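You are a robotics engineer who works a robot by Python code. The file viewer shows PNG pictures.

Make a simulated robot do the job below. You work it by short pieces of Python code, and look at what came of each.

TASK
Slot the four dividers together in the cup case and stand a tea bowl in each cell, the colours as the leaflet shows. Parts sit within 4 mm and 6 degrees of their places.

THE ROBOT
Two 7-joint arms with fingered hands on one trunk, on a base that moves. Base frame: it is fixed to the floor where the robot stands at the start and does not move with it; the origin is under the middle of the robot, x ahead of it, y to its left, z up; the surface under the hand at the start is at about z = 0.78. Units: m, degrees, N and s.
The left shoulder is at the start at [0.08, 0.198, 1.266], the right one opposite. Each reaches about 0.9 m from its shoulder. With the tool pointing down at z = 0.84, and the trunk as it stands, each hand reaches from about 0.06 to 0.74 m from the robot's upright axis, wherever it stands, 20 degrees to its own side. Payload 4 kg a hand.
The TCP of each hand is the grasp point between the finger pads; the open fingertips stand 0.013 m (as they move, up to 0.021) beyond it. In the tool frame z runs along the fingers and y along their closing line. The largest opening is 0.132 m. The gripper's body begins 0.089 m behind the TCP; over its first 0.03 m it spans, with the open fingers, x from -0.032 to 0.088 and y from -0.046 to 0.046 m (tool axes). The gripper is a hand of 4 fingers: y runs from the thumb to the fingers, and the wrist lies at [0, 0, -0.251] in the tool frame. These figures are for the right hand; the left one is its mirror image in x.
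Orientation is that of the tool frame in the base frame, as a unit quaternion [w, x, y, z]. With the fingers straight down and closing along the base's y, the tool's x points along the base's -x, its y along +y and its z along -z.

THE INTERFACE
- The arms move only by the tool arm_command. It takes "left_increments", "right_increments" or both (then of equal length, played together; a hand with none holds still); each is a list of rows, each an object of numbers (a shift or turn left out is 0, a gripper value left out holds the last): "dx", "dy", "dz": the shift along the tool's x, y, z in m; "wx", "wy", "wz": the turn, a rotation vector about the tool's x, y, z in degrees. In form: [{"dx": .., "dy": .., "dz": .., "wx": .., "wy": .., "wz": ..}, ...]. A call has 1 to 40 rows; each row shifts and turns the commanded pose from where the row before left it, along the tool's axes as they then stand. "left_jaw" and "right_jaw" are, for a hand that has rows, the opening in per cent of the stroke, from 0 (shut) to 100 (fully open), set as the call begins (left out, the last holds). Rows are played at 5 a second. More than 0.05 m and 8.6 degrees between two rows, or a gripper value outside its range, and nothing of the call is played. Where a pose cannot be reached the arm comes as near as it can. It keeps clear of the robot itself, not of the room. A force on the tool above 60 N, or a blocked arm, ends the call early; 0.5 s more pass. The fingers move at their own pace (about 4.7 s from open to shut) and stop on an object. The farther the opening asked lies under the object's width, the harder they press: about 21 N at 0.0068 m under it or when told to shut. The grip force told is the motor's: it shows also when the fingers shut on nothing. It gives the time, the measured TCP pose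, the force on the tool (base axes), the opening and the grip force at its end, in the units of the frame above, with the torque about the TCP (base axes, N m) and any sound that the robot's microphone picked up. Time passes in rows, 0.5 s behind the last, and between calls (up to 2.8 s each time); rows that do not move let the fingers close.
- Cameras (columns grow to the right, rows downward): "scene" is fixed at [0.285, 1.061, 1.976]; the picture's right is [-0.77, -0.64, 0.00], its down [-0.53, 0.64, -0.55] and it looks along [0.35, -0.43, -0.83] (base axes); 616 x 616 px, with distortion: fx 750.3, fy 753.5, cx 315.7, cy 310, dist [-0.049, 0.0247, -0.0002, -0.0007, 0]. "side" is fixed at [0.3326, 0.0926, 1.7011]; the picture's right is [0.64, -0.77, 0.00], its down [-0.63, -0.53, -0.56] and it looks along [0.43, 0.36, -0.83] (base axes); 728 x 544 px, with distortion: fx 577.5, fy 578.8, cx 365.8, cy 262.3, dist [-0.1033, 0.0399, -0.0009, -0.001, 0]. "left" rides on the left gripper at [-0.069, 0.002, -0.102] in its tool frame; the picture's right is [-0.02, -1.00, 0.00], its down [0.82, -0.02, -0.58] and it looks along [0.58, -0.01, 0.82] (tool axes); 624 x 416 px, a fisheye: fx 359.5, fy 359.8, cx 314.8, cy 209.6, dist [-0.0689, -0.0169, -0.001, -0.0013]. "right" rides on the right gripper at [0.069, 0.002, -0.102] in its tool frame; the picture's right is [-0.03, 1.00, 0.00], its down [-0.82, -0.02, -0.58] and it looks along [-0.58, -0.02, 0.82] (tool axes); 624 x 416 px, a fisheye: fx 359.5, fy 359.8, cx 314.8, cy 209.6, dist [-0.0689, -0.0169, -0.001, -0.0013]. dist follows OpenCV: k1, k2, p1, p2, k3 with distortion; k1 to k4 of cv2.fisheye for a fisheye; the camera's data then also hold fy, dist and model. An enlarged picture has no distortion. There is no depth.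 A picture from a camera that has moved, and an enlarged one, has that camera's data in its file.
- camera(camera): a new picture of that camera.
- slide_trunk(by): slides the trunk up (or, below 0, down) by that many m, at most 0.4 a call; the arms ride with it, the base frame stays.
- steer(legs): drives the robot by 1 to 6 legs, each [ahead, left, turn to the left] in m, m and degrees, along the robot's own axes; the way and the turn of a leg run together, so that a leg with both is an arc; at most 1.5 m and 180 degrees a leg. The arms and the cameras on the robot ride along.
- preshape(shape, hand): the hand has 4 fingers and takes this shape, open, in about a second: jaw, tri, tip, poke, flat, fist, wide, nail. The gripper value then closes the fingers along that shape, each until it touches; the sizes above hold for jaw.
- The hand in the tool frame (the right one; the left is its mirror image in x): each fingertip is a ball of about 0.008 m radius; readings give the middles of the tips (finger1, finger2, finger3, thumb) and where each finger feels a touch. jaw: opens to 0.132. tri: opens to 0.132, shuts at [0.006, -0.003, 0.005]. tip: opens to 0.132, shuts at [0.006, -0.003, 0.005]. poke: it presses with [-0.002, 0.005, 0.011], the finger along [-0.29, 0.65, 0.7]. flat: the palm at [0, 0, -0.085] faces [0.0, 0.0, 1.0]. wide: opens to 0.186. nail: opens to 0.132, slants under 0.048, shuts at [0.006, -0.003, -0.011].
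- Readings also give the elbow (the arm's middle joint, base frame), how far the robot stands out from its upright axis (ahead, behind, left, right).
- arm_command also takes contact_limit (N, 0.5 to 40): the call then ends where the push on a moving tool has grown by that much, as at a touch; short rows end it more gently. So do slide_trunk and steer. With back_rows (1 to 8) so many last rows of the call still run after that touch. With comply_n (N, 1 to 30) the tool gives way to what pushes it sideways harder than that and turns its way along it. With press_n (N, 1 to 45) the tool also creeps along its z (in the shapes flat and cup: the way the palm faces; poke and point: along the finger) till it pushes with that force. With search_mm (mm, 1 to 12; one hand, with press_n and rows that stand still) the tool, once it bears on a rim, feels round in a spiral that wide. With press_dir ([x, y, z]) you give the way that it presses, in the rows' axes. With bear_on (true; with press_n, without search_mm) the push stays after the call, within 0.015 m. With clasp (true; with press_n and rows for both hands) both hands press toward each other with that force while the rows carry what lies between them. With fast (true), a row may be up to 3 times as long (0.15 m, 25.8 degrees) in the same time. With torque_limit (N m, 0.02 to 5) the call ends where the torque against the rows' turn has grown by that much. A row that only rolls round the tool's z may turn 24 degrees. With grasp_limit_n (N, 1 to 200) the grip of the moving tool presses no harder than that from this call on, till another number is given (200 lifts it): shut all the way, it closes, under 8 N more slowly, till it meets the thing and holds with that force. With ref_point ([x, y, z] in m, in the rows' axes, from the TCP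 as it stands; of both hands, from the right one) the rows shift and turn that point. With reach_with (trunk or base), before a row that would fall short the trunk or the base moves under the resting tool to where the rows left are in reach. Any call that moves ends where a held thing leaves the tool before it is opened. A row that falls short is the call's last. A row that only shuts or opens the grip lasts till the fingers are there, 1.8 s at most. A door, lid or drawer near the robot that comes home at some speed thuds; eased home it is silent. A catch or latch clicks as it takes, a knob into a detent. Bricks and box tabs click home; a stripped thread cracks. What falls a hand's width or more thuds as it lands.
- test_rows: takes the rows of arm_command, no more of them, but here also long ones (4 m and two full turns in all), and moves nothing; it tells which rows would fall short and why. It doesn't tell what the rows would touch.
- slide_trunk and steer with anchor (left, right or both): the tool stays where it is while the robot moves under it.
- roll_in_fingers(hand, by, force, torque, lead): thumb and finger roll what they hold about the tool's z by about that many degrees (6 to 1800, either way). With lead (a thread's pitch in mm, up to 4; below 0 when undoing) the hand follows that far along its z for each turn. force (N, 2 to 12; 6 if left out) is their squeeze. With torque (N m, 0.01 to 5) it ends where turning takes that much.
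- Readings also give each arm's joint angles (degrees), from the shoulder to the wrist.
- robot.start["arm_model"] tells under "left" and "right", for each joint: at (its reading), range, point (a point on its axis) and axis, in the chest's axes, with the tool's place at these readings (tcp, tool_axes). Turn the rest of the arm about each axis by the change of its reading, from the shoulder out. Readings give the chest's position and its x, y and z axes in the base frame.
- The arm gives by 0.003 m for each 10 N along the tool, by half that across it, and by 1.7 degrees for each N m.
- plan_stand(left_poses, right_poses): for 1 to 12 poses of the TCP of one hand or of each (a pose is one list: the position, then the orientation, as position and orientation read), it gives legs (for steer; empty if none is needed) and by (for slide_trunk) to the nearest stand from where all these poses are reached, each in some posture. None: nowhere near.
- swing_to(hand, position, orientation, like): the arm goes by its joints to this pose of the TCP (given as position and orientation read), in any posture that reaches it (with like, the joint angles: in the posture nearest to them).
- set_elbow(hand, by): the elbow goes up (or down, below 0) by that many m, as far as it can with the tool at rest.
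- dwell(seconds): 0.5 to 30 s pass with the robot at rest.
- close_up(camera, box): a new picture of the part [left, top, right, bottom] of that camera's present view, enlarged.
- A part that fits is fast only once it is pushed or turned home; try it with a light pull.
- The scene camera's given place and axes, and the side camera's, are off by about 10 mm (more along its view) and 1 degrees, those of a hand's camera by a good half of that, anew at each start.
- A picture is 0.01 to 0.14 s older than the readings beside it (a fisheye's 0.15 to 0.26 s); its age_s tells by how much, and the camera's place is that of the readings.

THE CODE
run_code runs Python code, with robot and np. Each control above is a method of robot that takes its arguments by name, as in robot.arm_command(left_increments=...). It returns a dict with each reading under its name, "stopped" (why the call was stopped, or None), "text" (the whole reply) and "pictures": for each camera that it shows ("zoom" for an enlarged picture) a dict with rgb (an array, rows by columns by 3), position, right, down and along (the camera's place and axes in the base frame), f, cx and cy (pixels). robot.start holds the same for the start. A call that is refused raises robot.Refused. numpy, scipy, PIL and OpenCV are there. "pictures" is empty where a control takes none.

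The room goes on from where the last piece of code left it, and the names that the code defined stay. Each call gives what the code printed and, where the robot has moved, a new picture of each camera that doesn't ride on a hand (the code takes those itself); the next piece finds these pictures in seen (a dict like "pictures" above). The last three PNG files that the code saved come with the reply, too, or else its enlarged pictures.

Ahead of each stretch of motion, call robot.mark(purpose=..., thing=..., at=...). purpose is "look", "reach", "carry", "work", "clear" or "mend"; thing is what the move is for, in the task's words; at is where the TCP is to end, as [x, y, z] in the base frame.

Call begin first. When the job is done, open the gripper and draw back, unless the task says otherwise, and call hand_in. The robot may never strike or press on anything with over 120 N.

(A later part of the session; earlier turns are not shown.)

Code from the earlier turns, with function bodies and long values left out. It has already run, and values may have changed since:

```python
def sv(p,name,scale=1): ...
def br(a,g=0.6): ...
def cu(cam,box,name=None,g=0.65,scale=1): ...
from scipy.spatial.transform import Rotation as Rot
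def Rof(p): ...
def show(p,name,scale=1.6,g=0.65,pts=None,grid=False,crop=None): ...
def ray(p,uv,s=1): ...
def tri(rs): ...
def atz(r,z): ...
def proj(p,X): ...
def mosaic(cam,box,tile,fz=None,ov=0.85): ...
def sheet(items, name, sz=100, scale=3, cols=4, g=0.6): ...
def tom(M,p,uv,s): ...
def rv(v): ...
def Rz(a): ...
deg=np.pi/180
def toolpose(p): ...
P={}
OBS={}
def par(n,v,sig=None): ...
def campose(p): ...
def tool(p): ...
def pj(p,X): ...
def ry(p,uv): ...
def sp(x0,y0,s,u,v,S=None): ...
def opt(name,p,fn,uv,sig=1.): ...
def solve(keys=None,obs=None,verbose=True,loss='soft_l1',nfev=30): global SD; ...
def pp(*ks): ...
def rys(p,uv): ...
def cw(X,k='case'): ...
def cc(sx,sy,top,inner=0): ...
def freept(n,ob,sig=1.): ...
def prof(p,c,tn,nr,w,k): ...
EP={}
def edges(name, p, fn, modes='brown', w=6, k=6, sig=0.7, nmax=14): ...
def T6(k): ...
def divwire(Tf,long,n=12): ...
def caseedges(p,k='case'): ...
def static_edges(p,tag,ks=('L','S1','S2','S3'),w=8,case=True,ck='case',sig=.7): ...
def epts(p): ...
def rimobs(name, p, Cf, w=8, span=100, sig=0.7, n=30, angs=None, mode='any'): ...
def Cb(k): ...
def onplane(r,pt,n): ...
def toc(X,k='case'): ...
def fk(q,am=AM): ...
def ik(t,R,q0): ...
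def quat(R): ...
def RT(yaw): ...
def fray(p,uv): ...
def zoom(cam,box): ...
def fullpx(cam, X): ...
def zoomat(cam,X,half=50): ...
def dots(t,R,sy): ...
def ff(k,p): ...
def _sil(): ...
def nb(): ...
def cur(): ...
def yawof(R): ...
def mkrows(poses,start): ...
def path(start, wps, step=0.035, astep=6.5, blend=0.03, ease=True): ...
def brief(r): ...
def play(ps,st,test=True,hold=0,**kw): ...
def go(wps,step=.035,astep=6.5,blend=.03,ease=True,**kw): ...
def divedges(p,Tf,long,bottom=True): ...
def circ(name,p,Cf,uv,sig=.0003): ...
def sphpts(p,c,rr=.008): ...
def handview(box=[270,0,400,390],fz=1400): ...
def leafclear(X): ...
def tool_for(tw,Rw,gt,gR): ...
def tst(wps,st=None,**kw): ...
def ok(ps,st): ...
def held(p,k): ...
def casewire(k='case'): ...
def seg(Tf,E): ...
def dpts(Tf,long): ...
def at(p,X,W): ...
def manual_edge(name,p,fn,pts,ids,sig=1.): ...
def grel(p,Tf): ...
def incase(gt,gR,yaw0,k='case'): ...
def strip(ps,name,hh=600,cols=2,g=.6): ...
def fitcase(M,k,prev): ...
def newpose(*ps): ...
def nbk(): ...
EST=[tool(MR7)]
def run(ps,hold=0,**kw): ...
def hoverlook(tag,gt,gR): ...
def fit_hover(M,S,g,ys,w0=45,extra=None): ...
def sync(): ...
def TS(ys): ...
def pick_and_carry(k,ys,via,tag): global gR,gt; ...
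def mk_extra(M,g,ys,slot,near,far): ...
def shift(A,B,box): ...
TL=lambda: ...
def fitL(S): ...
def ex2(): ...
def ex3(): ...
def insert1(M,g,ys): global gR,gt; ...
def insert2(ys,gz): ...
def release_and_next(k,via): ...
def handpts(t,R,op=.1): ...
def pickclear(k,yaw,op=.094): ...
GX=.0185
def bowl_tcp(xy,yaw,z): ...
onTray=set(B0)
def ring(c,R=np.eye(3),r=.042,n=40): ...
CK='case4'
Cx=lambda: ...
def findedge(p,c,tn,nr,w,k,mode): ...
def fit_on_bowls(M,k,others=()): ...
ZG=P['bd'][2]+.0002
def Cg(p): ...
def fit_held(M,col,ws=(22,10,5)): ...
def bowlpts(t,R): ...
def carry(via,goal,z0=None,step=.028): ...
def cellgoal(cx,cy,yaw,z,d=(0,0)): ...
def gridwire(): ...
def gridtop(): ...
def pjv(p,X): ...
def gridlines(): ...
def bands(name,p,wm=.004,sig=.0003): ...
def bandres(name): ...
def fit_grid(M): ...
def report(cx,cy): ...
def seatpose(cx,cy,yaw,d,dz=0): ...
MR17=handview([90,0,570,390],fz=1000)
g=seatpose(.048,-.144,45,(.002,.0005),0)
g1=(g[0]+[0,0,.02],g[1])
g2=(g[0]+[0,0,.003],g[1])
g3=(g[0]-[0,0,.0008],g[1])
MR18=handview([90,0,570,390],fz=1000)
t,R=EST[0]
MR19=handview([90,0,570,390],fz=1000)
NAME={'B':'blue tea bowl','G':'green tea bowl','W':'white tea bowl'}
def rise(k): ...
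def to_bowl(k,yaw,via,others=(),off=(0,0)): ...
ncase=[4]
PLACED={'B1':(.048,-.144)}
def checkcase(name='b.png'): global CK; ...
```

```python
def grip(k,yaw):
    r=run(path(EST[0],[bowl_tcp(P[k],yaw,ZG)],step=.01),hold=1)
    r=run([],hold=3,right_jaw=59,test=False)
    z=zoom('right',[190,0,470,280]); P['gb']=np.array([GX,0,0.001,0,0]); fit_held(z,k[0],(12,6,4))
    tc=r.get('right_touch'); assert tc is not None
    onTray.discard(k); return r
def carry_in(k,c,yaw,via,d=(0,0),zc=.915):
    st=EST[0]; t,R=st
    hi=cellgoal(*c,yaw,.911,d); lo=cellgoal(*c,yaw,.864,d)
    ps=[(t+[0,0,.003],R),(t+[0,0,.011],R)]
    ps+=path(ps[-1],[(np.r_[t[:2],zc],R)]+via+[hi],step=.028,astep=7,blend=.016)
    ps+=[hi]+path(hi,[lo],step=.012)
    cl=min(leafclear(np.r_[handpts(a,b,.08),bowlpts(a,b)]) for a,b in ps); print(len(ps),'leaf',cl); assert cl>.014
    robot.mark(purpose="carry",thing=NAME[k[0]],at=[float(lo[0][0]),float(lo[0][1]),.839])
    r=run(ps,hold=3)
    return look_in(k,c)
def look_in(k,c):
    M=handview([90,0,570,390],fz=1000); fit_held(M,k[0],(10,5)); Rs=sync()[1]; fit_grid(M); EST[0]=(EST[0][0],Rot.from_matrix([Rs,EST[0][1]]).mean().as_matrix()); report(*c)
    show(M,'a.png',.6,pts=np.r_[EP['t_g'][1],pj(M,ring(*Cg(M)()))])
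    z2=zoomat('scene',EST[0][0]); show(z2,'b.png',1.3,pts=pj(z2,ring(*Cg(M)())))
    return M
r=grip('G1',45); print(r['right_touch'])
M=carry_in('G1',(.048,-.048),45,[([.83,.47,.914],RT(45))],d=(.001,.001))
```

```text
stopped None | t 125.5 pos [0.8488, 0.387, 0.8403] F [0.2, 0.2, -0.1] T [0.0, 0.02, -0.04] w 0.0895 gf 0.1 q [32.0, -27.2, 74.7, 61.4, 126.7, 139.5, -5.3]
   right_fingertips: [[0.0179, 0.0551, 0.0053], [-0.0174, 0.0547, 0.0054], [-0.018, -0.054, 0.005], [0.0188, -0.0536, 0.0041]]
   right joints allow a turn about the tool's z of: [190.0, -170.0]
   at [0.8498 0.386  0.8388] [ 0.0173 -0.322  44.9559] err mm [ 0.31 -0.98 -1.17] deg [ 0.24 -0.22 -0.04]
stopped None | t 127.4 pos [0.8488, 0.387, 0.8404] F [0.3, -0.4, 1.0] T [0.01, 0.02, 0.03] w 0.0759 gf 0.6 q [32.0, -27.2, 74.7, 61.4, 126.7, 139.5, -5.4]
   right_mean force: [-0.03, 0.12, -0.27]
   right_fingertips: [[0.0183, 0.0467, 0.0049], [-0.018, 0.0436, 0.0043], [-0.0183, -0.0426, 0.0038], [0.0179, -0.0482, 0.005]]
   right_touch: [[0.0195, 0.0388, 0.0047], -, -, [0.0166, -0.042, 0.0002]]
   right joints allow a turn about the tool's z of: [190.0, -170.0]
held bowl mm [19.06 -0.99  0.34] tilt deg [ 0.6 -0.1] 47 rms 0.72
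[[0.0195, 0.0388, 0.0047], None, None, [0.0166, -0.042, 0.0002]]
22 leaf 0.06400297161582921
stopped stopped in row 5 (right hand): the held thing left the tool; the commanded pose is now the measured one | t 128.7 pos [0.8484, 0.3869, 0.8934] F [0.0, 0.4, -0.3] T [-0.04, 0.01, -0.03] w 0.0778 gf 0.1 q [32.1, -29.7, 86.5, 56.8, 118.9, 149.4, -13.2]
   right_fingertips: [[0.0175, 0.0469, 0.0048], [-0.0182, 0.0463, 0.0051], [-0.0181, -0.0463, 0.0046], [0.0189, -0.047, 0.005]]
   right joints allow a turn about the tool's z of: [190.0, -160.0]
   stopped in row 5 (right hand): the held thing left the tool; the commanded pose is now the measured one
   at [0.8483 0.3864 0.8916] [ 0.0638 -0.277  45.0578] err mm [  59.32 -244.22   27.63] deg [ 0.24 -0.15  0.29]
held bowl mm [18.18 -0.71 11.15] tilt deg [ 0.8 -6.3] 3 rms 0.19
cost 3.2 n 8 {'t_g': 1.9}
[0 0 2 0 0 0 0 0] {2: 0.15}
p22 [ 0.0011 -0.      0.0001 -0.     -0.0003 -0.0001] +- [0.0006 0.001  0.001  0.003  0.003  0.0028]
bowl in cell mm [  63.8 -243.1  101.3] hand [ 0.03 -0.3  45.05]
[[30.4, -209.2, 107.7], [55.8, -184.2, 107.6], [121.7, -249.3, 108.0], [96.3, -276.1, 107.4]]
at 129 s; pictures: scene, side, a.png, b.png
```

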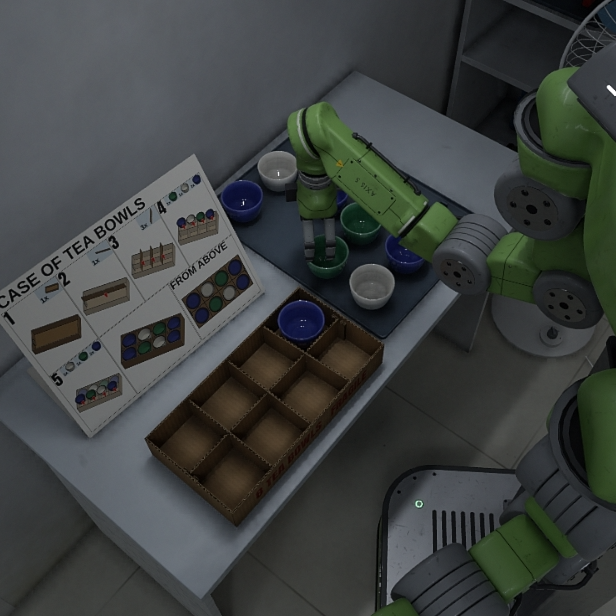

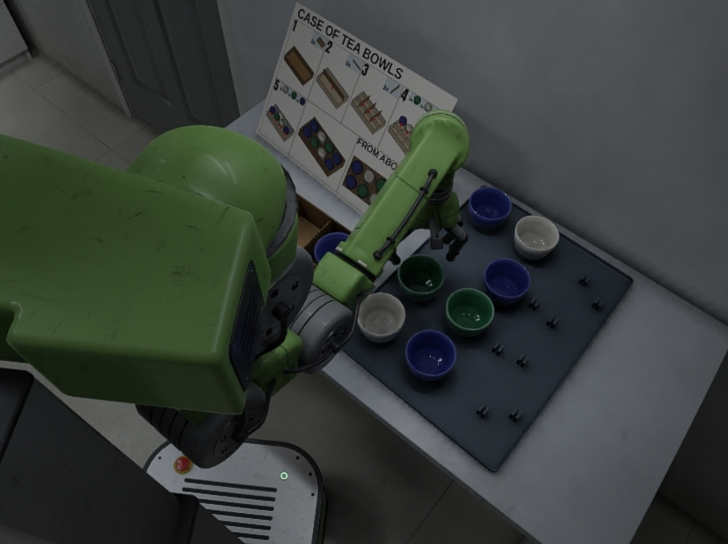

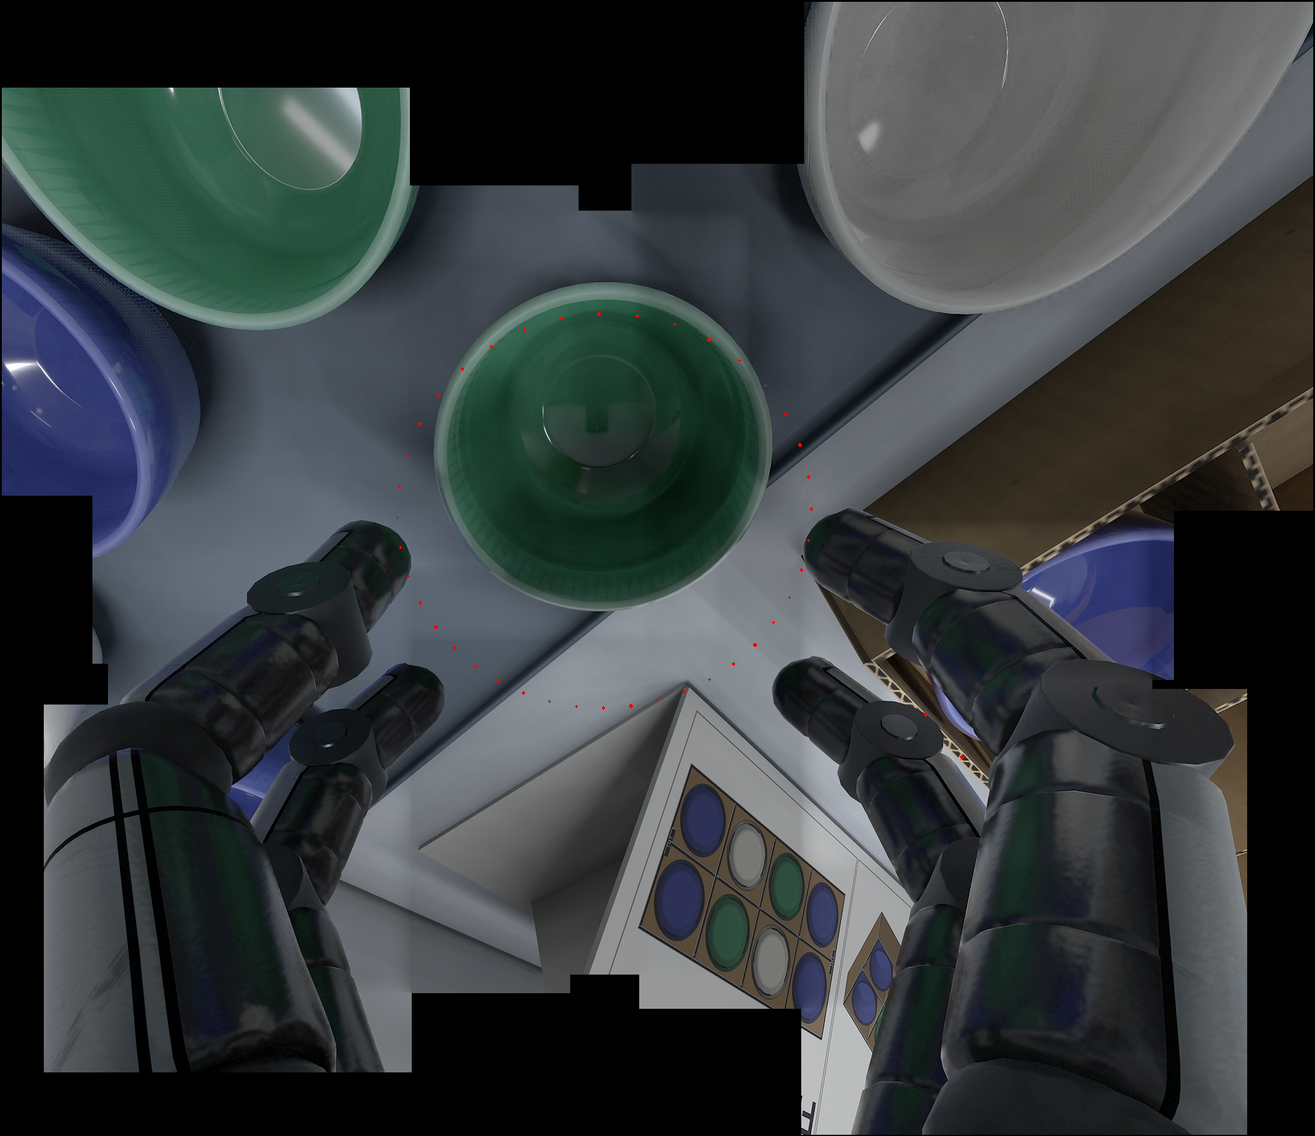

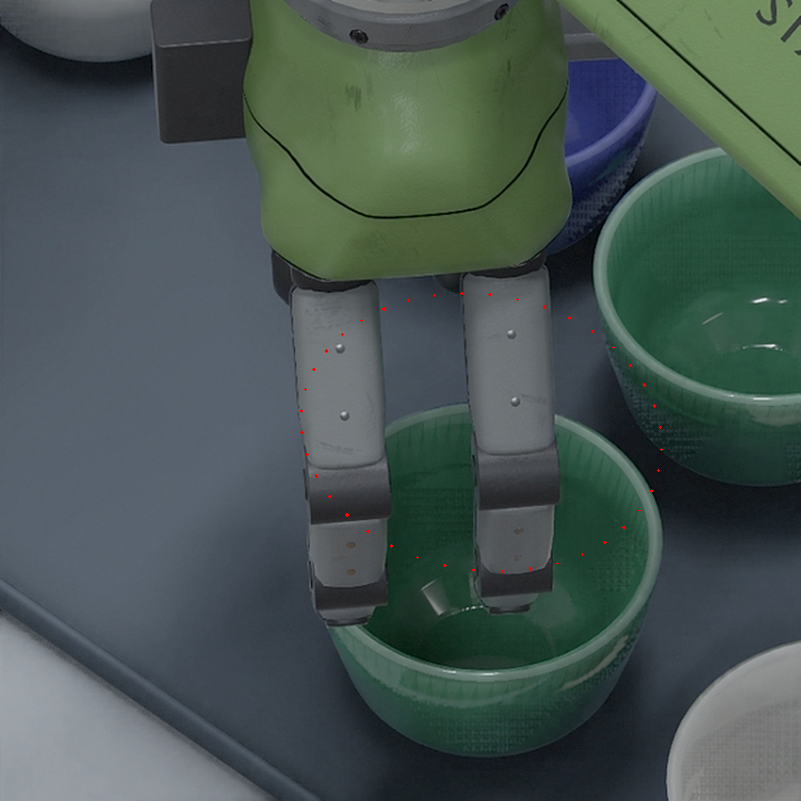

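```python
onTray.add('G1')
def refit_tray(k):
    old=P[k].copy(); zs=[zoomat('scene',np.r_[P[k],.83]),zoomat('side',np.r_[P[k],.83],45)]
    for w in(14,6,4):
        for i,z in enumerate(zs): rimobs(f't_{i}',z,Cb(k),w=w,span=100,n=40,mode=k[0])
        solve(keys=[k],obs=[o for o in OBS if o.startswith('t_')],verbose=w==4)
    for o in list(OBS):
        if o.startswith('t_'): del OBS[o]
    print(k,'moved mm',(P[k]-old)*1000)
refit_tray('G1')
goal=bowl_tcp(P['G1'],45,ZG-.001)
robot.mark(purpose="mend",thing="green tea bowl",at=[float(x) for x in goal[0]])
st=sync(); r=run(path(st,[goal],step=.01),hold=3,right_jaw=71)
z=zoom('right',[190,0,470,280]); P['gb']=np.array([GX,0,0.001,0,0]); fit_held(z,'G',(12,6,4))
```

```text
cost 17.8 n 63 {}
G1 moved mm [-0.4173 -0.8403]
stopped None | t 130.7 pos [0.8495, 0.386, 0.8401] F [0.1, 1.0, -0.2] T [0.01, 0.01, 0.0] w 0.0911 gf 0.0 q [32.1, -26.8, 73.8, 62.2, 126.2, 140.1, -6.0]
   right_mean force: [-0.09, -0.11, -0.06]
   right_fingertips: [[0.0176, 0.0546, 0.0052], [-0.018, 0.0534, 0.0049], [-0.018, -0.0542, 0.0059], [0.0191, -0.0545, 0.0051]]
   right joints allow a turn about the tool's z of: [190.0, -170.0]
   at [0.8503 0.3866 0.8397] [ 0.0395 -0.2525 44.969 ] err mm [1.2  0.51 0.75] deg [ 0.21 -0.15 -0.03]
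held bowl mm [19.22  0.17  0.07] tilt deg [0.3 0.2] 47 rms 0.65
at 131 s; pictures: scene, side, 837_zoom.png, 838_zoom.png, 843_zoom.png
```

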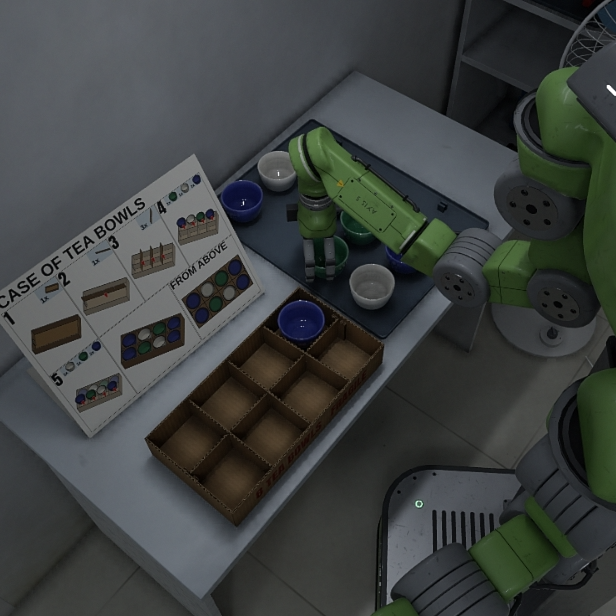

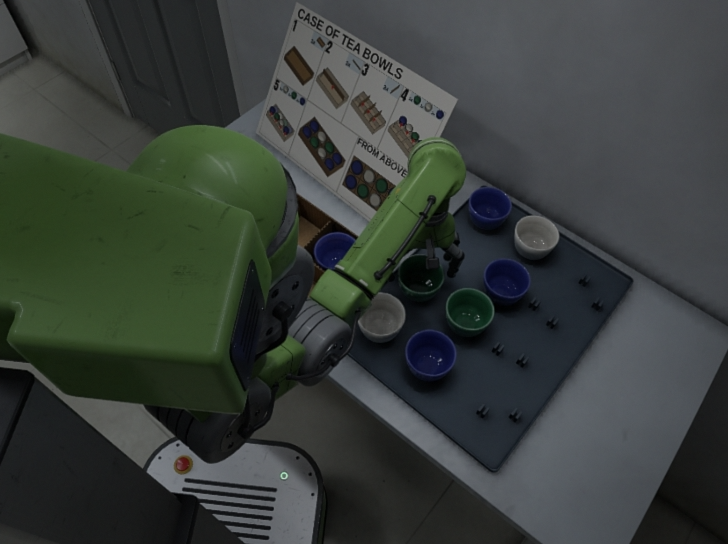

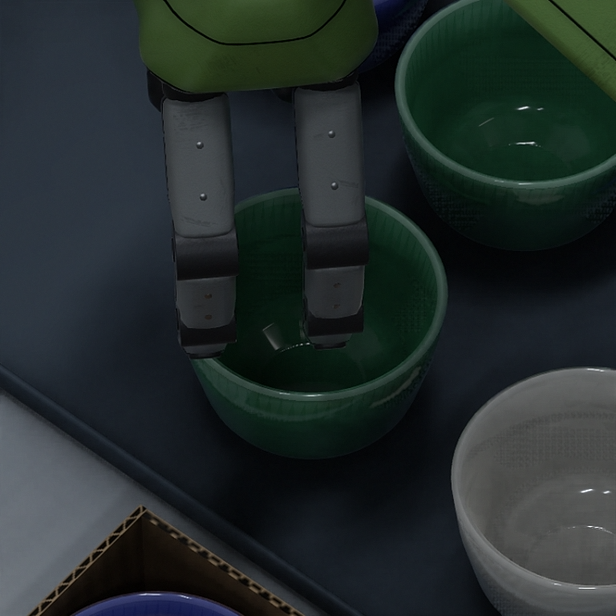

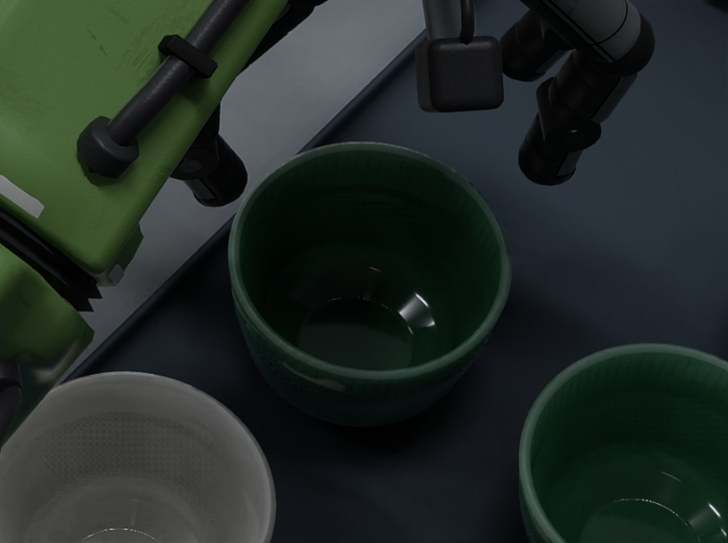

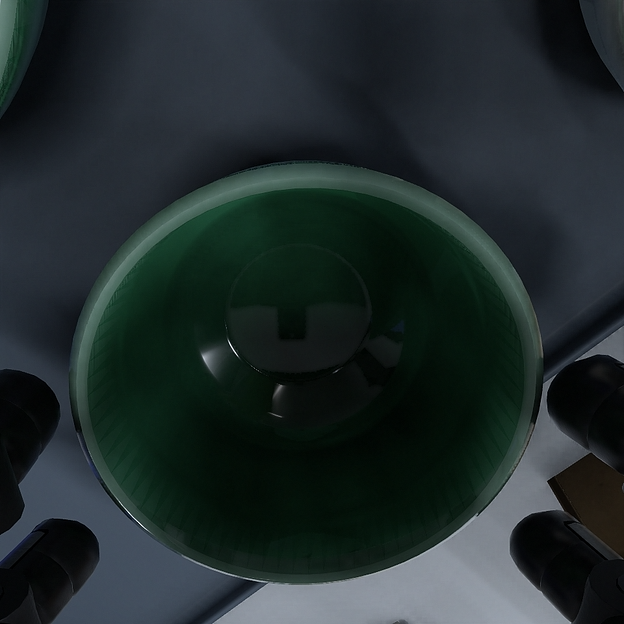

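```python
r=run([],hold=6,right_jaw=57,grasp_limit_n=4,test=False)
z=zoom('right',[190,0,470,280]); fit_held(z,'G',(12,6,4)); show(z,'a.png',1.2)
```

```text
stopped None | t 133.2 pos [0.8494, 0.3862, 0.84] F [-1.2, 0.7, 0.5] T [0.02, -0.01, -0.01] w 0.0743 gf 0.7 q [32.1, -26.8, 73.8, 62.2, 126.2, 140.2, -6.0]
   right_mean force: [-0.1, 0.38, 0.09]
   right_fingertips: [[0.0173, 0.046, 0.0052], [-0.0179, 0.0421, 0.0047], [-0.0179, -0.0424, 0.0045], [0.0195, -0.0484, 0.0047]]
   right_touch: [[0.0188, 0.0398, 0.0042], -, -, [0.018, -0.0413, -0.0002]]
   right joints allow a turn about the tool's z of: [190.0, -170.0]
held bowl mm [19.2  -0.39 -0.04] tilt deg [0.7 0.2] 46 rms 0.61
at 133 s; pictures: scene, side, a.png
```

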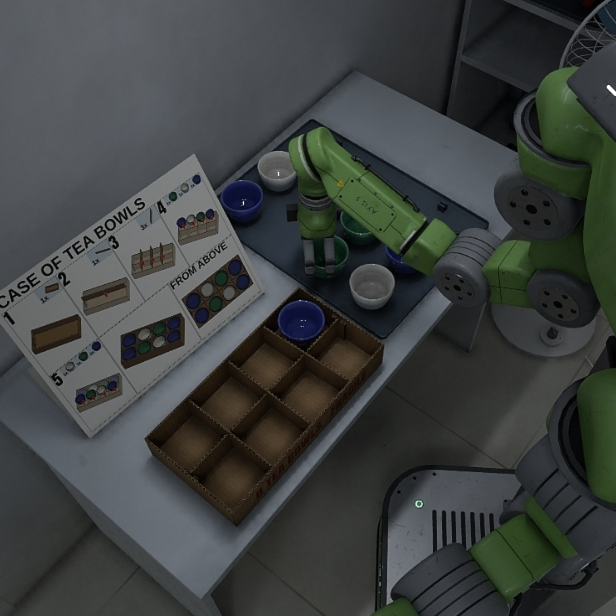

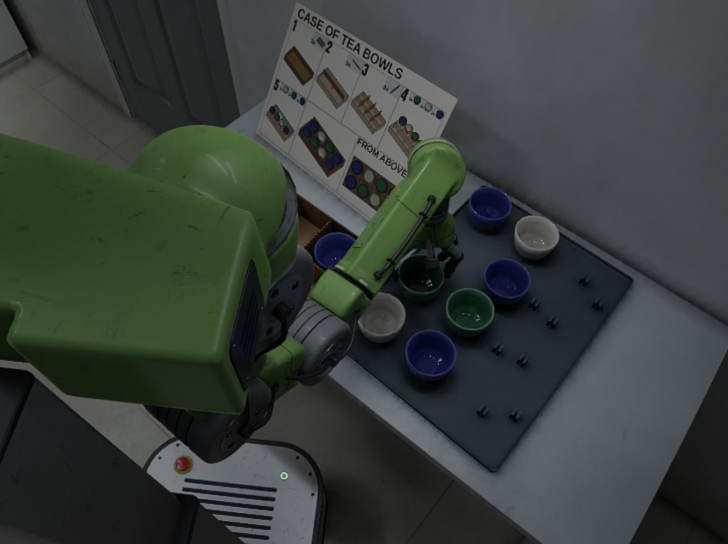

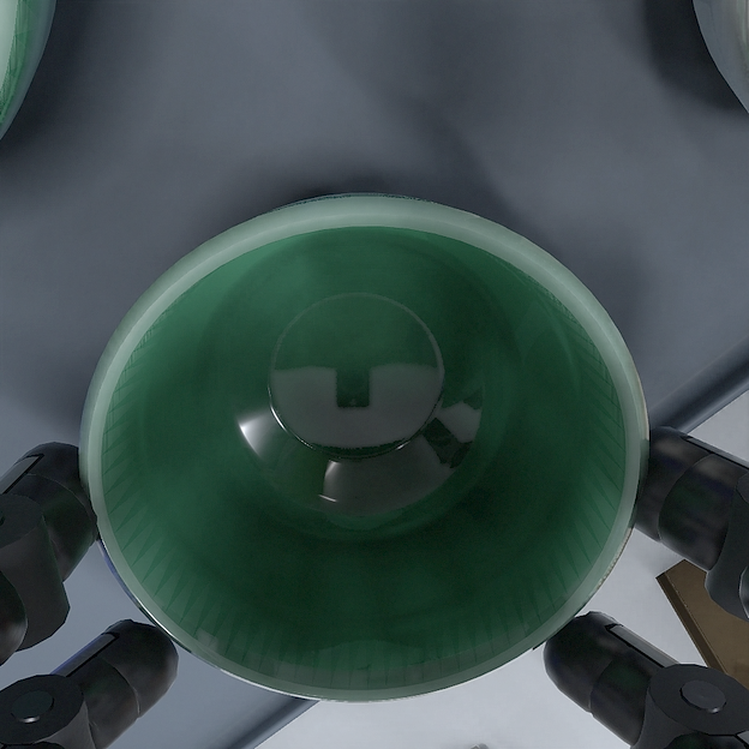

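```python
r=run([],hold=5,right_jaw=53.5,test=False)
z=zoom('right',[190,0,470,280]); fit_held(z,'G',(12,6,4)); show(z,'a.png',1.2)
```

```text
stopped None | t 134.7 pos [0.8493, 0.3862, 0.8399] F [-0.4, -0.3, 0.1] T [0.01, 0.02, -0.02] w 0.0698 gf 2.8 q [32.1, -26.8, 73.7, 62.2, 126.2, 140.2, -5.9]
   right_mean force: [-0.37, 0.26, 0.0]
   right_fingertips: [[0.0181, 0.0447, 0.0048], [-0.0177, 0.0364, 0.005], [-0.0188, -0.0362, 0.0047], [0.0188, -0.0466, 0.0054]]
   right_touch: [[0.0187, 0.0395, 0.0039], -, -, [0.0175, -0.0401, -0.0006]]
   right joints allow a turn about the tool's z of: [190.0, -170.0]
held bowl mm [19.21 -0.27  0.04] tilt deg [0.4 0.1] 46 rms 0.7
at 135 s; pictures: scene, side, a.png
```

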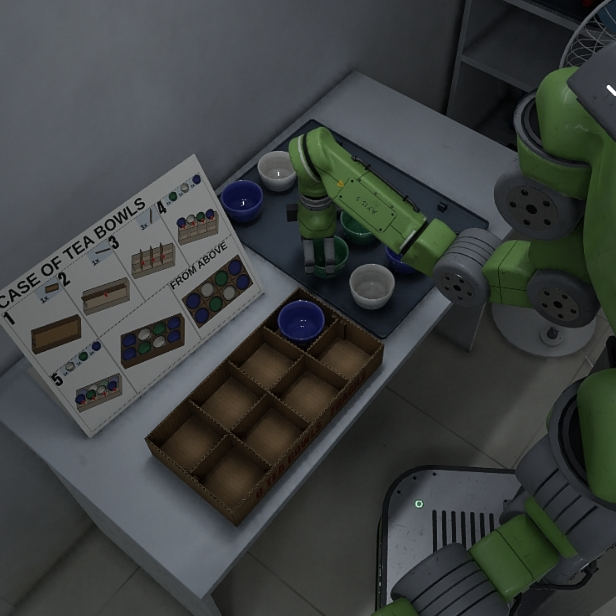

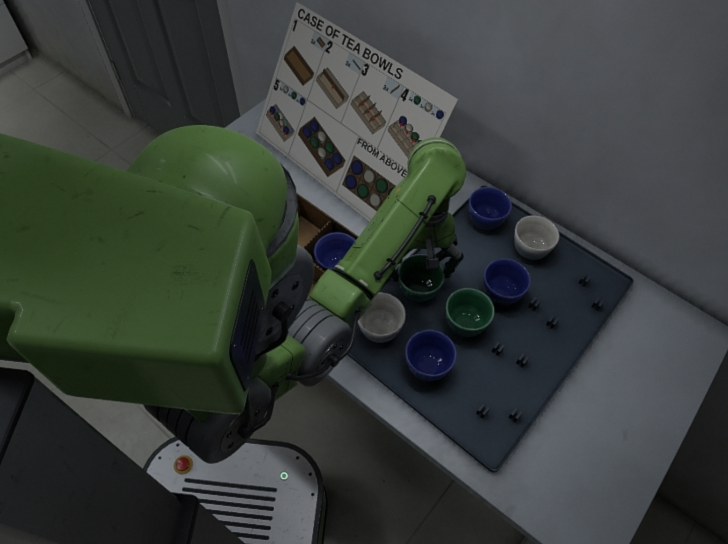

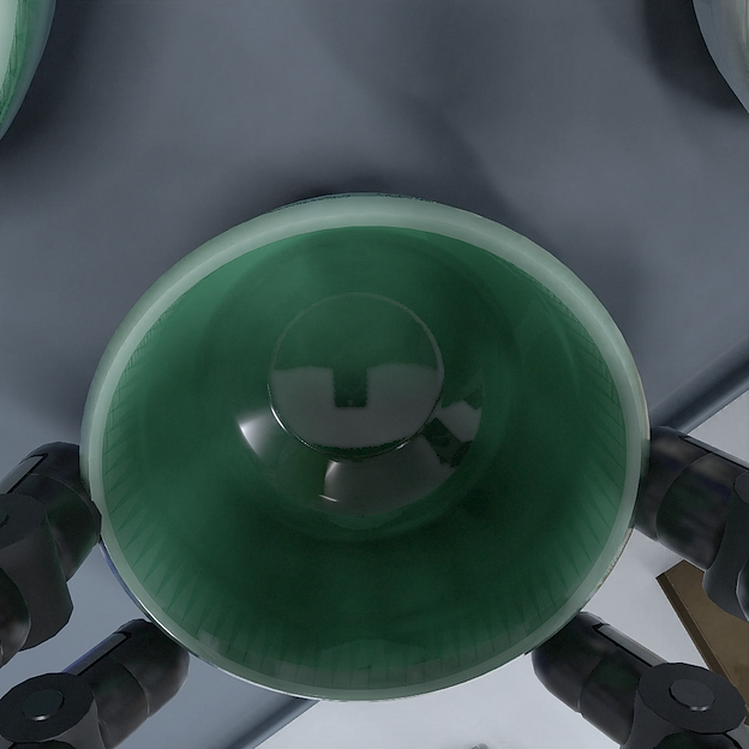

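```python
r=run([],hold=5,right_jaw=55.8,test=False)
ft=np.array(r['right_fingertips']); print('pair1',(ft[0,1]-ft[3,1])/2,'pair2',(ft[1,1]-ft[2,1])/2)
if r['right_grip_force']>.9:
    t,R=EST[0]
    robot.mark(purpose="carry",thing="green tea bowl",at=[float(x) for x in cellgoal(.048,-.048,45,.839)[0]])
    r=run([(t+[0,0,.002],R),(t+[0,0,.004],R)],hold=4)
z=zoom('right',[190,0,470,280]); fit_held(z,'G',(12,6,4)); show(z,'a.png',1.2)
```

```text
stopped None | t 135.9 pos [0.8494, 0.3861, 0.84] F [-0.6, 0.5, -0.3] T [0.0, 0.03, -0.04] w 0.0729 gf 0.1 q [32.1, -26.8, 73.8, 62.3, 126.2, 140.1, -5.9]
   right_mean force: [0.01, 0.07, -0.23]
   right_fingertips: [[0.0183, 0.0467, 0.0048], [-0.0179, 0.0375, 0.0051], [-0.0175, -0.0398, 0.0051], [0.0193, -0.0486, 0.0051]]
   right_touch: [[0.0192, 0.0404, 0.004], -, -, -]
   right joints allow a turn about the tool's z of: [190.0, -170.0]
pair1 0.04765 pair2 0.038650000000000004
held bowl mm [19.23 -0.17  0.07] tilt deg [0.5 0.1] 46 rms 0.64
at 136 s; pictures: scene, side, a.png
```

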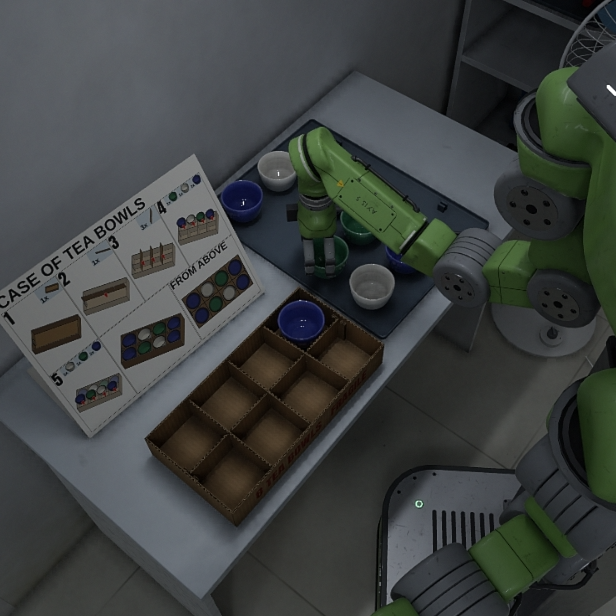

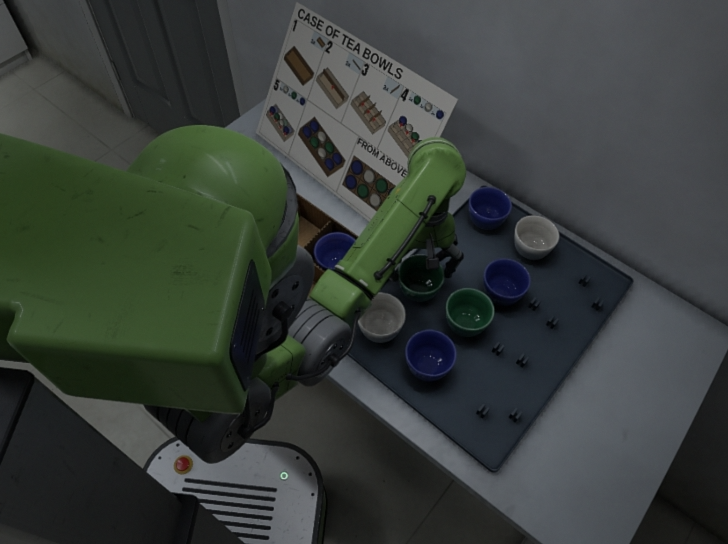

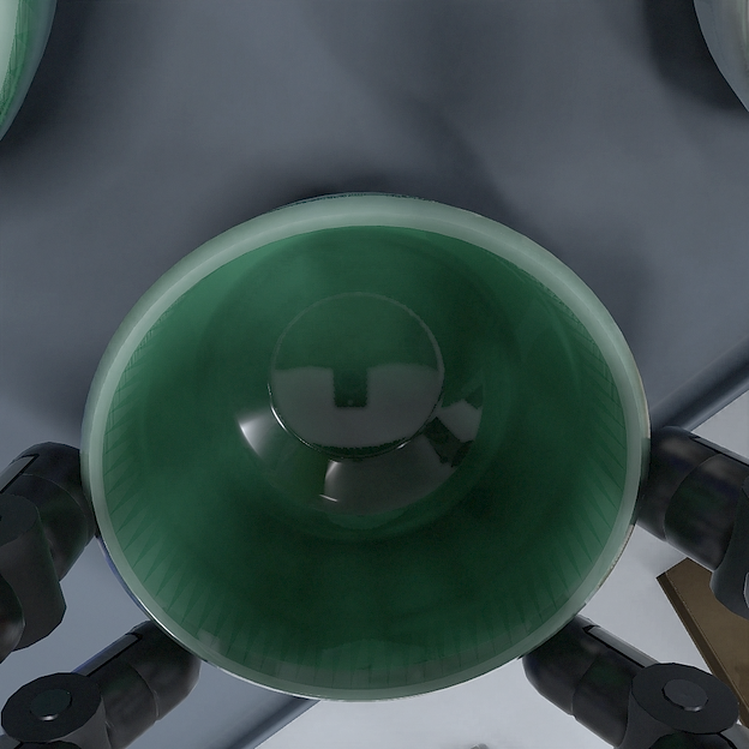

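```python
def fst(r): ft=np.array(r['right_fingertips']); print('pair1',round((ft[0,1]-ft[3,1])/2,4),'pair2',round((ft[1,1]-ft[2,1])/2,4),'gf',r['right_grip_force'])
robot.mark(purpose="mend",thing="green tea bowl",at=[float(x) for x in EST[0][0]])
r=run([],hold=4,right_jaw=66,grasp_limit_n=200,test=False); fst(r)
r=run([],hold=6,right_jaw=57.3,test=False); fst(r)
z=zoom('right',[190,0,470,280]); fit_held(z,'G',(12,6,4)); show(z,'a.png',1.2)
```

```text
stopped None | t 137.3 pos [0.8495, 0.3861, 0.84] F [-0.3, 0.5, -0.4] T [0.01, 0.03, 0.02] w 0.0872 gf 0.1 q [32.1, -26.8, 73.8, 62.2, 126.2, 140.2, -6.0]
   right_mean force: [-0.04, 0.04, -0.05]
   right_fingertips: [[0.0183, 0.0521, 0.0064], [-0.0178, 0.0512, 0.0046], [-0.0188, -0.0516, 0.0049], [0.0191, -0.0525, 0.0046]]
   right joints allow a turn about the tool's z of: [190.0, -170.0]
pair1 0.0523 pair2 0.0514 gf 0.1
stopped None | t 139.6 pos [0.8496, 0.3861, 0.8399] F [0.8, 0.2, -0.4] T [-0.01, -0.05, -0.01] w 0.0755 gf 0.6 q [32.1, -26.8, 73.7, 62.3, 126.2, 140.1, -5.9]
   right_mean force: [0.11, -0.03, 0.16]
   right_fingertips: [[0.0189, 0.0463, 0.0047], [-0.0183, 0.044, 0.0046], [-0.0182, -0.0439, 0.0057], [0.0191, -0.0475, 0.0053]]
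   right_touch: [[0.0186, 0.0401, 0.0028], -, -, [0.0182, -0.0412, 0.0008]]
   right joints allow a turn about the tool's z of: [190.0, -170.0]
pair1 0.0469 pair2 0.044 gf 0.6
held bowl mm [19.12 -0.14  0.13] tilt deg [ 0.4 -0.1] 47 rms 0.72
at 140 s; pictures: scene, side, a.png
```

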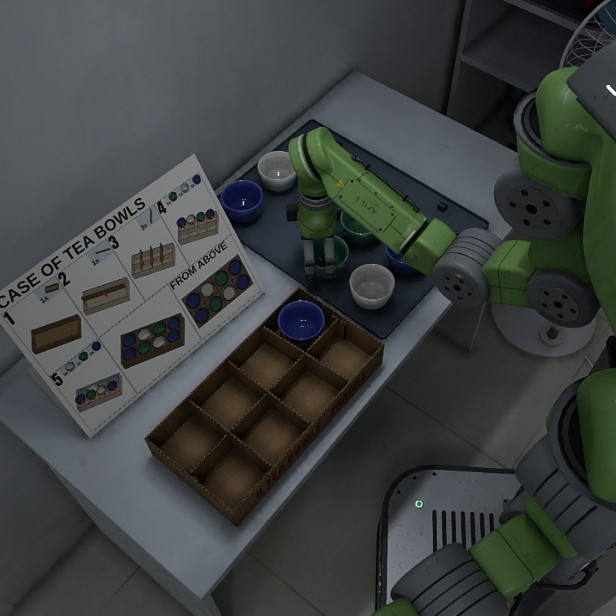

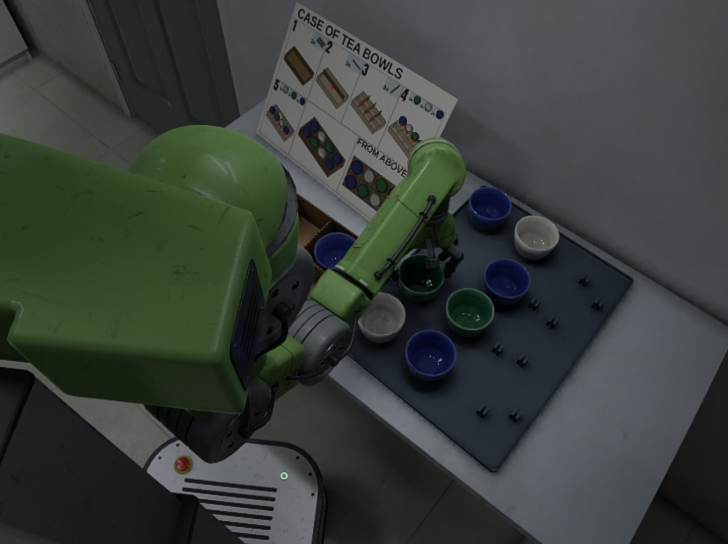

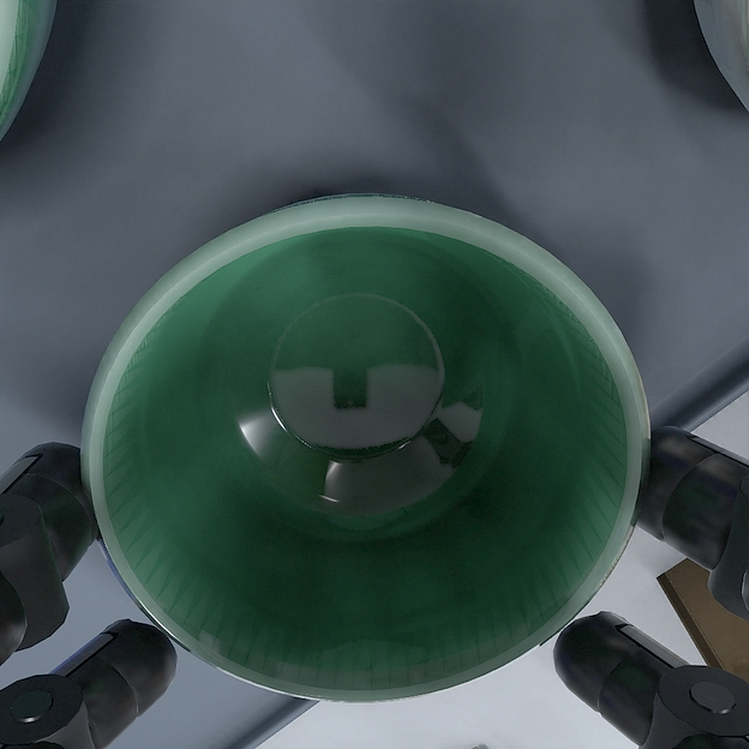

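```python
r=run([],hold=9,right_jaw=54.8,grasp_limit_n=2,test=False); fst(r)
z=zoom('right',[190,0,470,280]); fit_held(z,'G',(12,6,4)); show(z,'a.png',1.2)
```

```text
stopped None | t 141.6 pos [0.8495, 0.3861, 0.84] F [-0.5, 0.3, 0.6] T [0.03, -0.01, 0.0] w 0.0728 gf 1.7 q [32.2, -26.8, 73.8, 62.2, 126.2, 140.2, -6.0]
   right_mean force: [0.22, 0.16, -0.02]
   right_fingertips: [[0.0177, 0.0457, 0.0065], [-0.0177, 0.0395, 0.0044], [-0.0182, -0.0394, 0.0052], [0.0185, -0.0473, 0.0056]]
   right_touch: [[0.0193, 0.0399, 0.0036], -, -, [0.0183, -0.0419, 0.0005]]
   right joints allow a turn about the tool's z of: [190.0, -170.0]
pair1 0.0465 pair2 0.0394 gf 1.7
held bowl mm [19.28 -0.06 -0.07] tilt deg [0.2 0.2] 45 rms 0.58
at 142 s; pictures: scene, side, a.png
```

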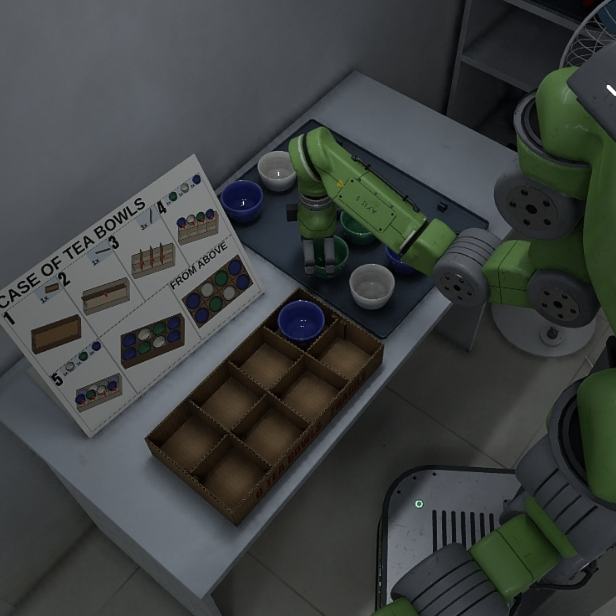

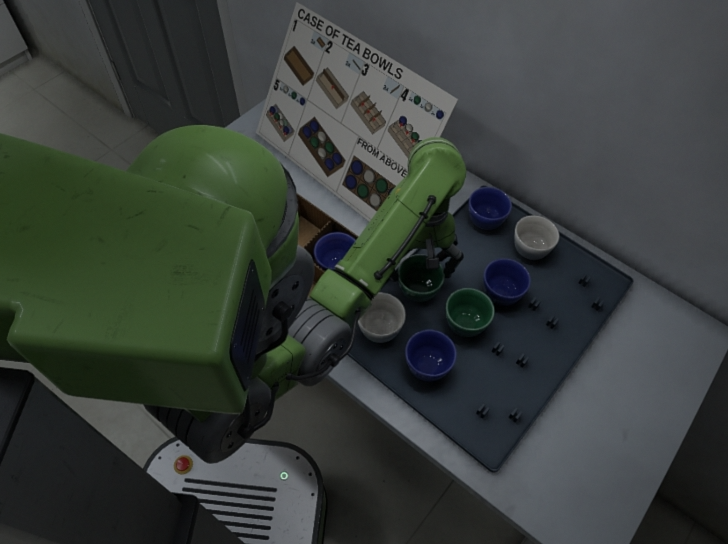

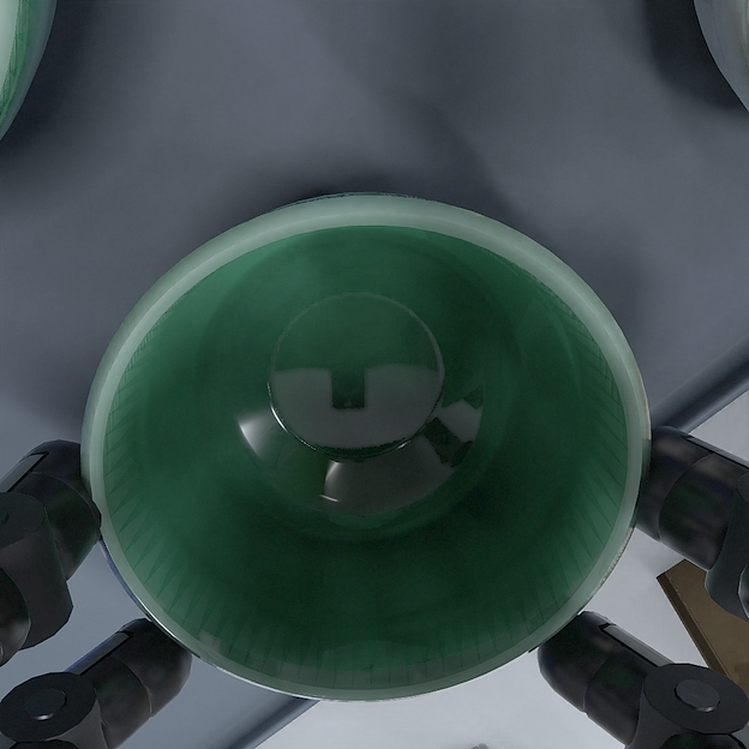

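```python
t,R=EST[0]
robot.mark(purpose="carry",thing="green tea bowl",at=[float(x) for x in cellgoal(.048,-.048,45,.839)[0]])
r=run([(t+[0,0,.002],R),(t+[0,0,.004],R)],hold=5); fst(r)
z=zoom('right',[190,0,470,280]); fit_held(z,'G',(12,6,4)); show(z,'a.png',1.2)
```

```text
stopped None | t 143.1 pos [0.8506, 0.3852, 0.8429] F [-0.3, -0.3, -1.7] T [0.06, 0.01, 0.0] w 0.0728 gf 1.5 q [32.3, -26.9, 74.6, 62.0, 125.7, 140.9, -6.6]
   right_mean force: [-0.19, 0.03, -1.15]
   right_fingertips: [[0.0177, 0.0457, 0.0065], [-0.0177, 0.0395, 0.0044], [-0.0182, -0.0394, 0.0052], [0.0185, -0.0473, 0.0056]]
   right_touch: [[0.0193, 0.0405, 0.0043], -, -, [0.0177, -0.0414, 0.0004]]
   right joints allow a turn about the tool's z of: [190.0, -170.0]
   at [0.8494 0.3851 0.8431] [ 0.0742 -0.2466 45.0739] err mm [ 0.26 -0.96  0.14] deg [ 0.23 -0.12  0.07]
pair1 0.0465 pair2 0.0394 gf 1.5
held bowl mm [19.34 -0.03  0.26] tilt deg [ 0.  -0.2] 45 rms 0.6
at 143 s; pictures: scene, side, a.png
```

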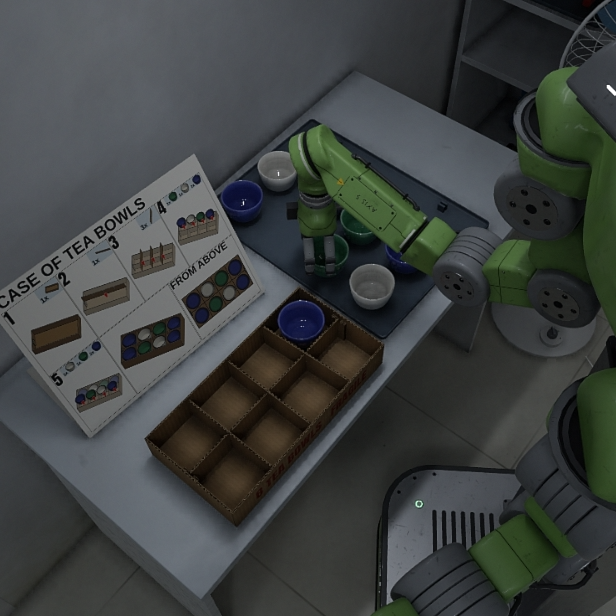

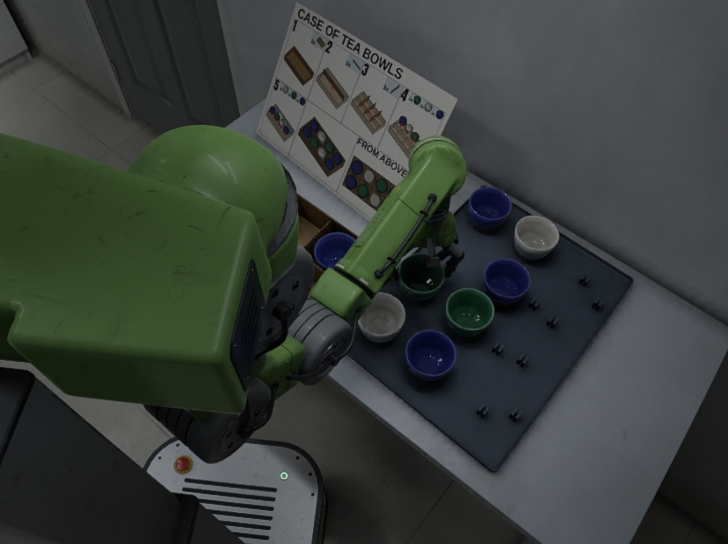

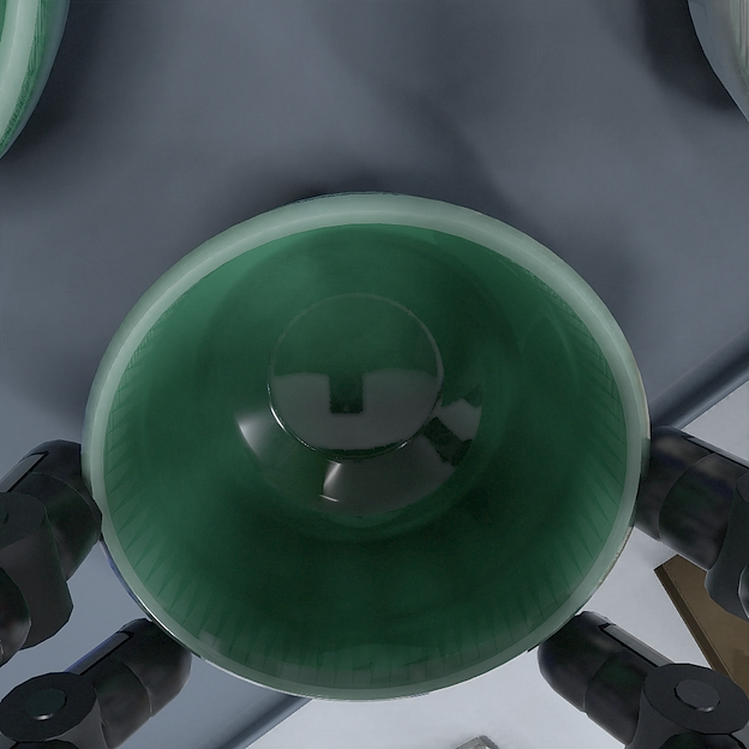

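```python
onTray.discard('G1')
def carry_in(k,c,yaw,via,d=(0,0),zc=.915,dry=False):
    st=EST[0]; t,R=st
    hi=cellgoal(*c,yaw,.910,d); lo=cellgoal(*c,yaw,.866,d)
    ps=[(t+[0,0,.004],R),(t+[0,0,.013],R)]
    ps+=path(ps[-1],[(np.r_[t[:2],zc],R)]+via+[hi],step=.028,astep=7,blend=.016)
    ps+=[hi]+path(hi,[lo],step=.012)
    cl=min(leafclear(np.r_[handpts(a,b,.08),bowlpts(a,b)]) for a,b in ps); print(len(ps),'leaf',cl)
    if dry: return cl>.014 and ok(ps,st)
    assert cl>.014
    r=run(ps,hold=3); assert not r['stopped']
    return look_in(k,c)
M=carry_in('G1',(.048,-.048),45,[([.83,.47,.914],RT(45))],d=(.0015,.001))
```

```text
22 leaf 0.06381066930291433
stopped None | t 148.2 pos [0.7883, 0.6305, 0.8673] F [-0.3, 0.0, -1.9] T [0.0, -0.02, 0.01] w 0.0727 gf 1.6 q [-5.2, -17.8, 76.5, 52.4, 123.1, 143.9, 28.9]
   right_mean force: [-0.09, 0.06, -1.79]
   right_fingertips: [[0.0177, 0.0457, 0.0065], [-0.0177, 0.0395, 0.0044], [-0.0182, -0.0394, 0.0052], [0.0185, -0.0473, 0.0056]]
   right_touch: [[0.0191, 0.0403, 0.0042], -, -, [0.0184, -0.041, 0.0006]]
   right joints allow a turn about the tool's z of: [160.0, -210.0]
   at [0.79   0.6308 0.8668] [ 0.0277 -0.2257 44.5606] err mm [0.51 0.24 0.77] deg [ 0.18 -0.14 -0.2 ]
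held bowl mm [19.36 -0.01 -0.05] tilt deg [-0.   0.2] 37 rms 0.96
cost 1.3 n 28 {}
[ 0  0 13  0  5  0  4  0] {2: -0.0, 4: 0.01, 6: 0.0}
p23 [-0.0001  0.0012 -0.0008 -0.0003  0.001   0.0005] +- [0.0001 0.0003 0.0002 0.0023 0.0029 0.0016]
bowl in cell mm [ 1.2  1.9 86.7] hand [ 0.01 -0.2  44.56]
[[-29.9, 35.4, 80.2], [-0.4, 56.0, 82.4], [55.7, 0.6, 81.6], [35.3, -31.0, 81.0]]
at 148 s; pictures: scene, side, a.png, b.png
```

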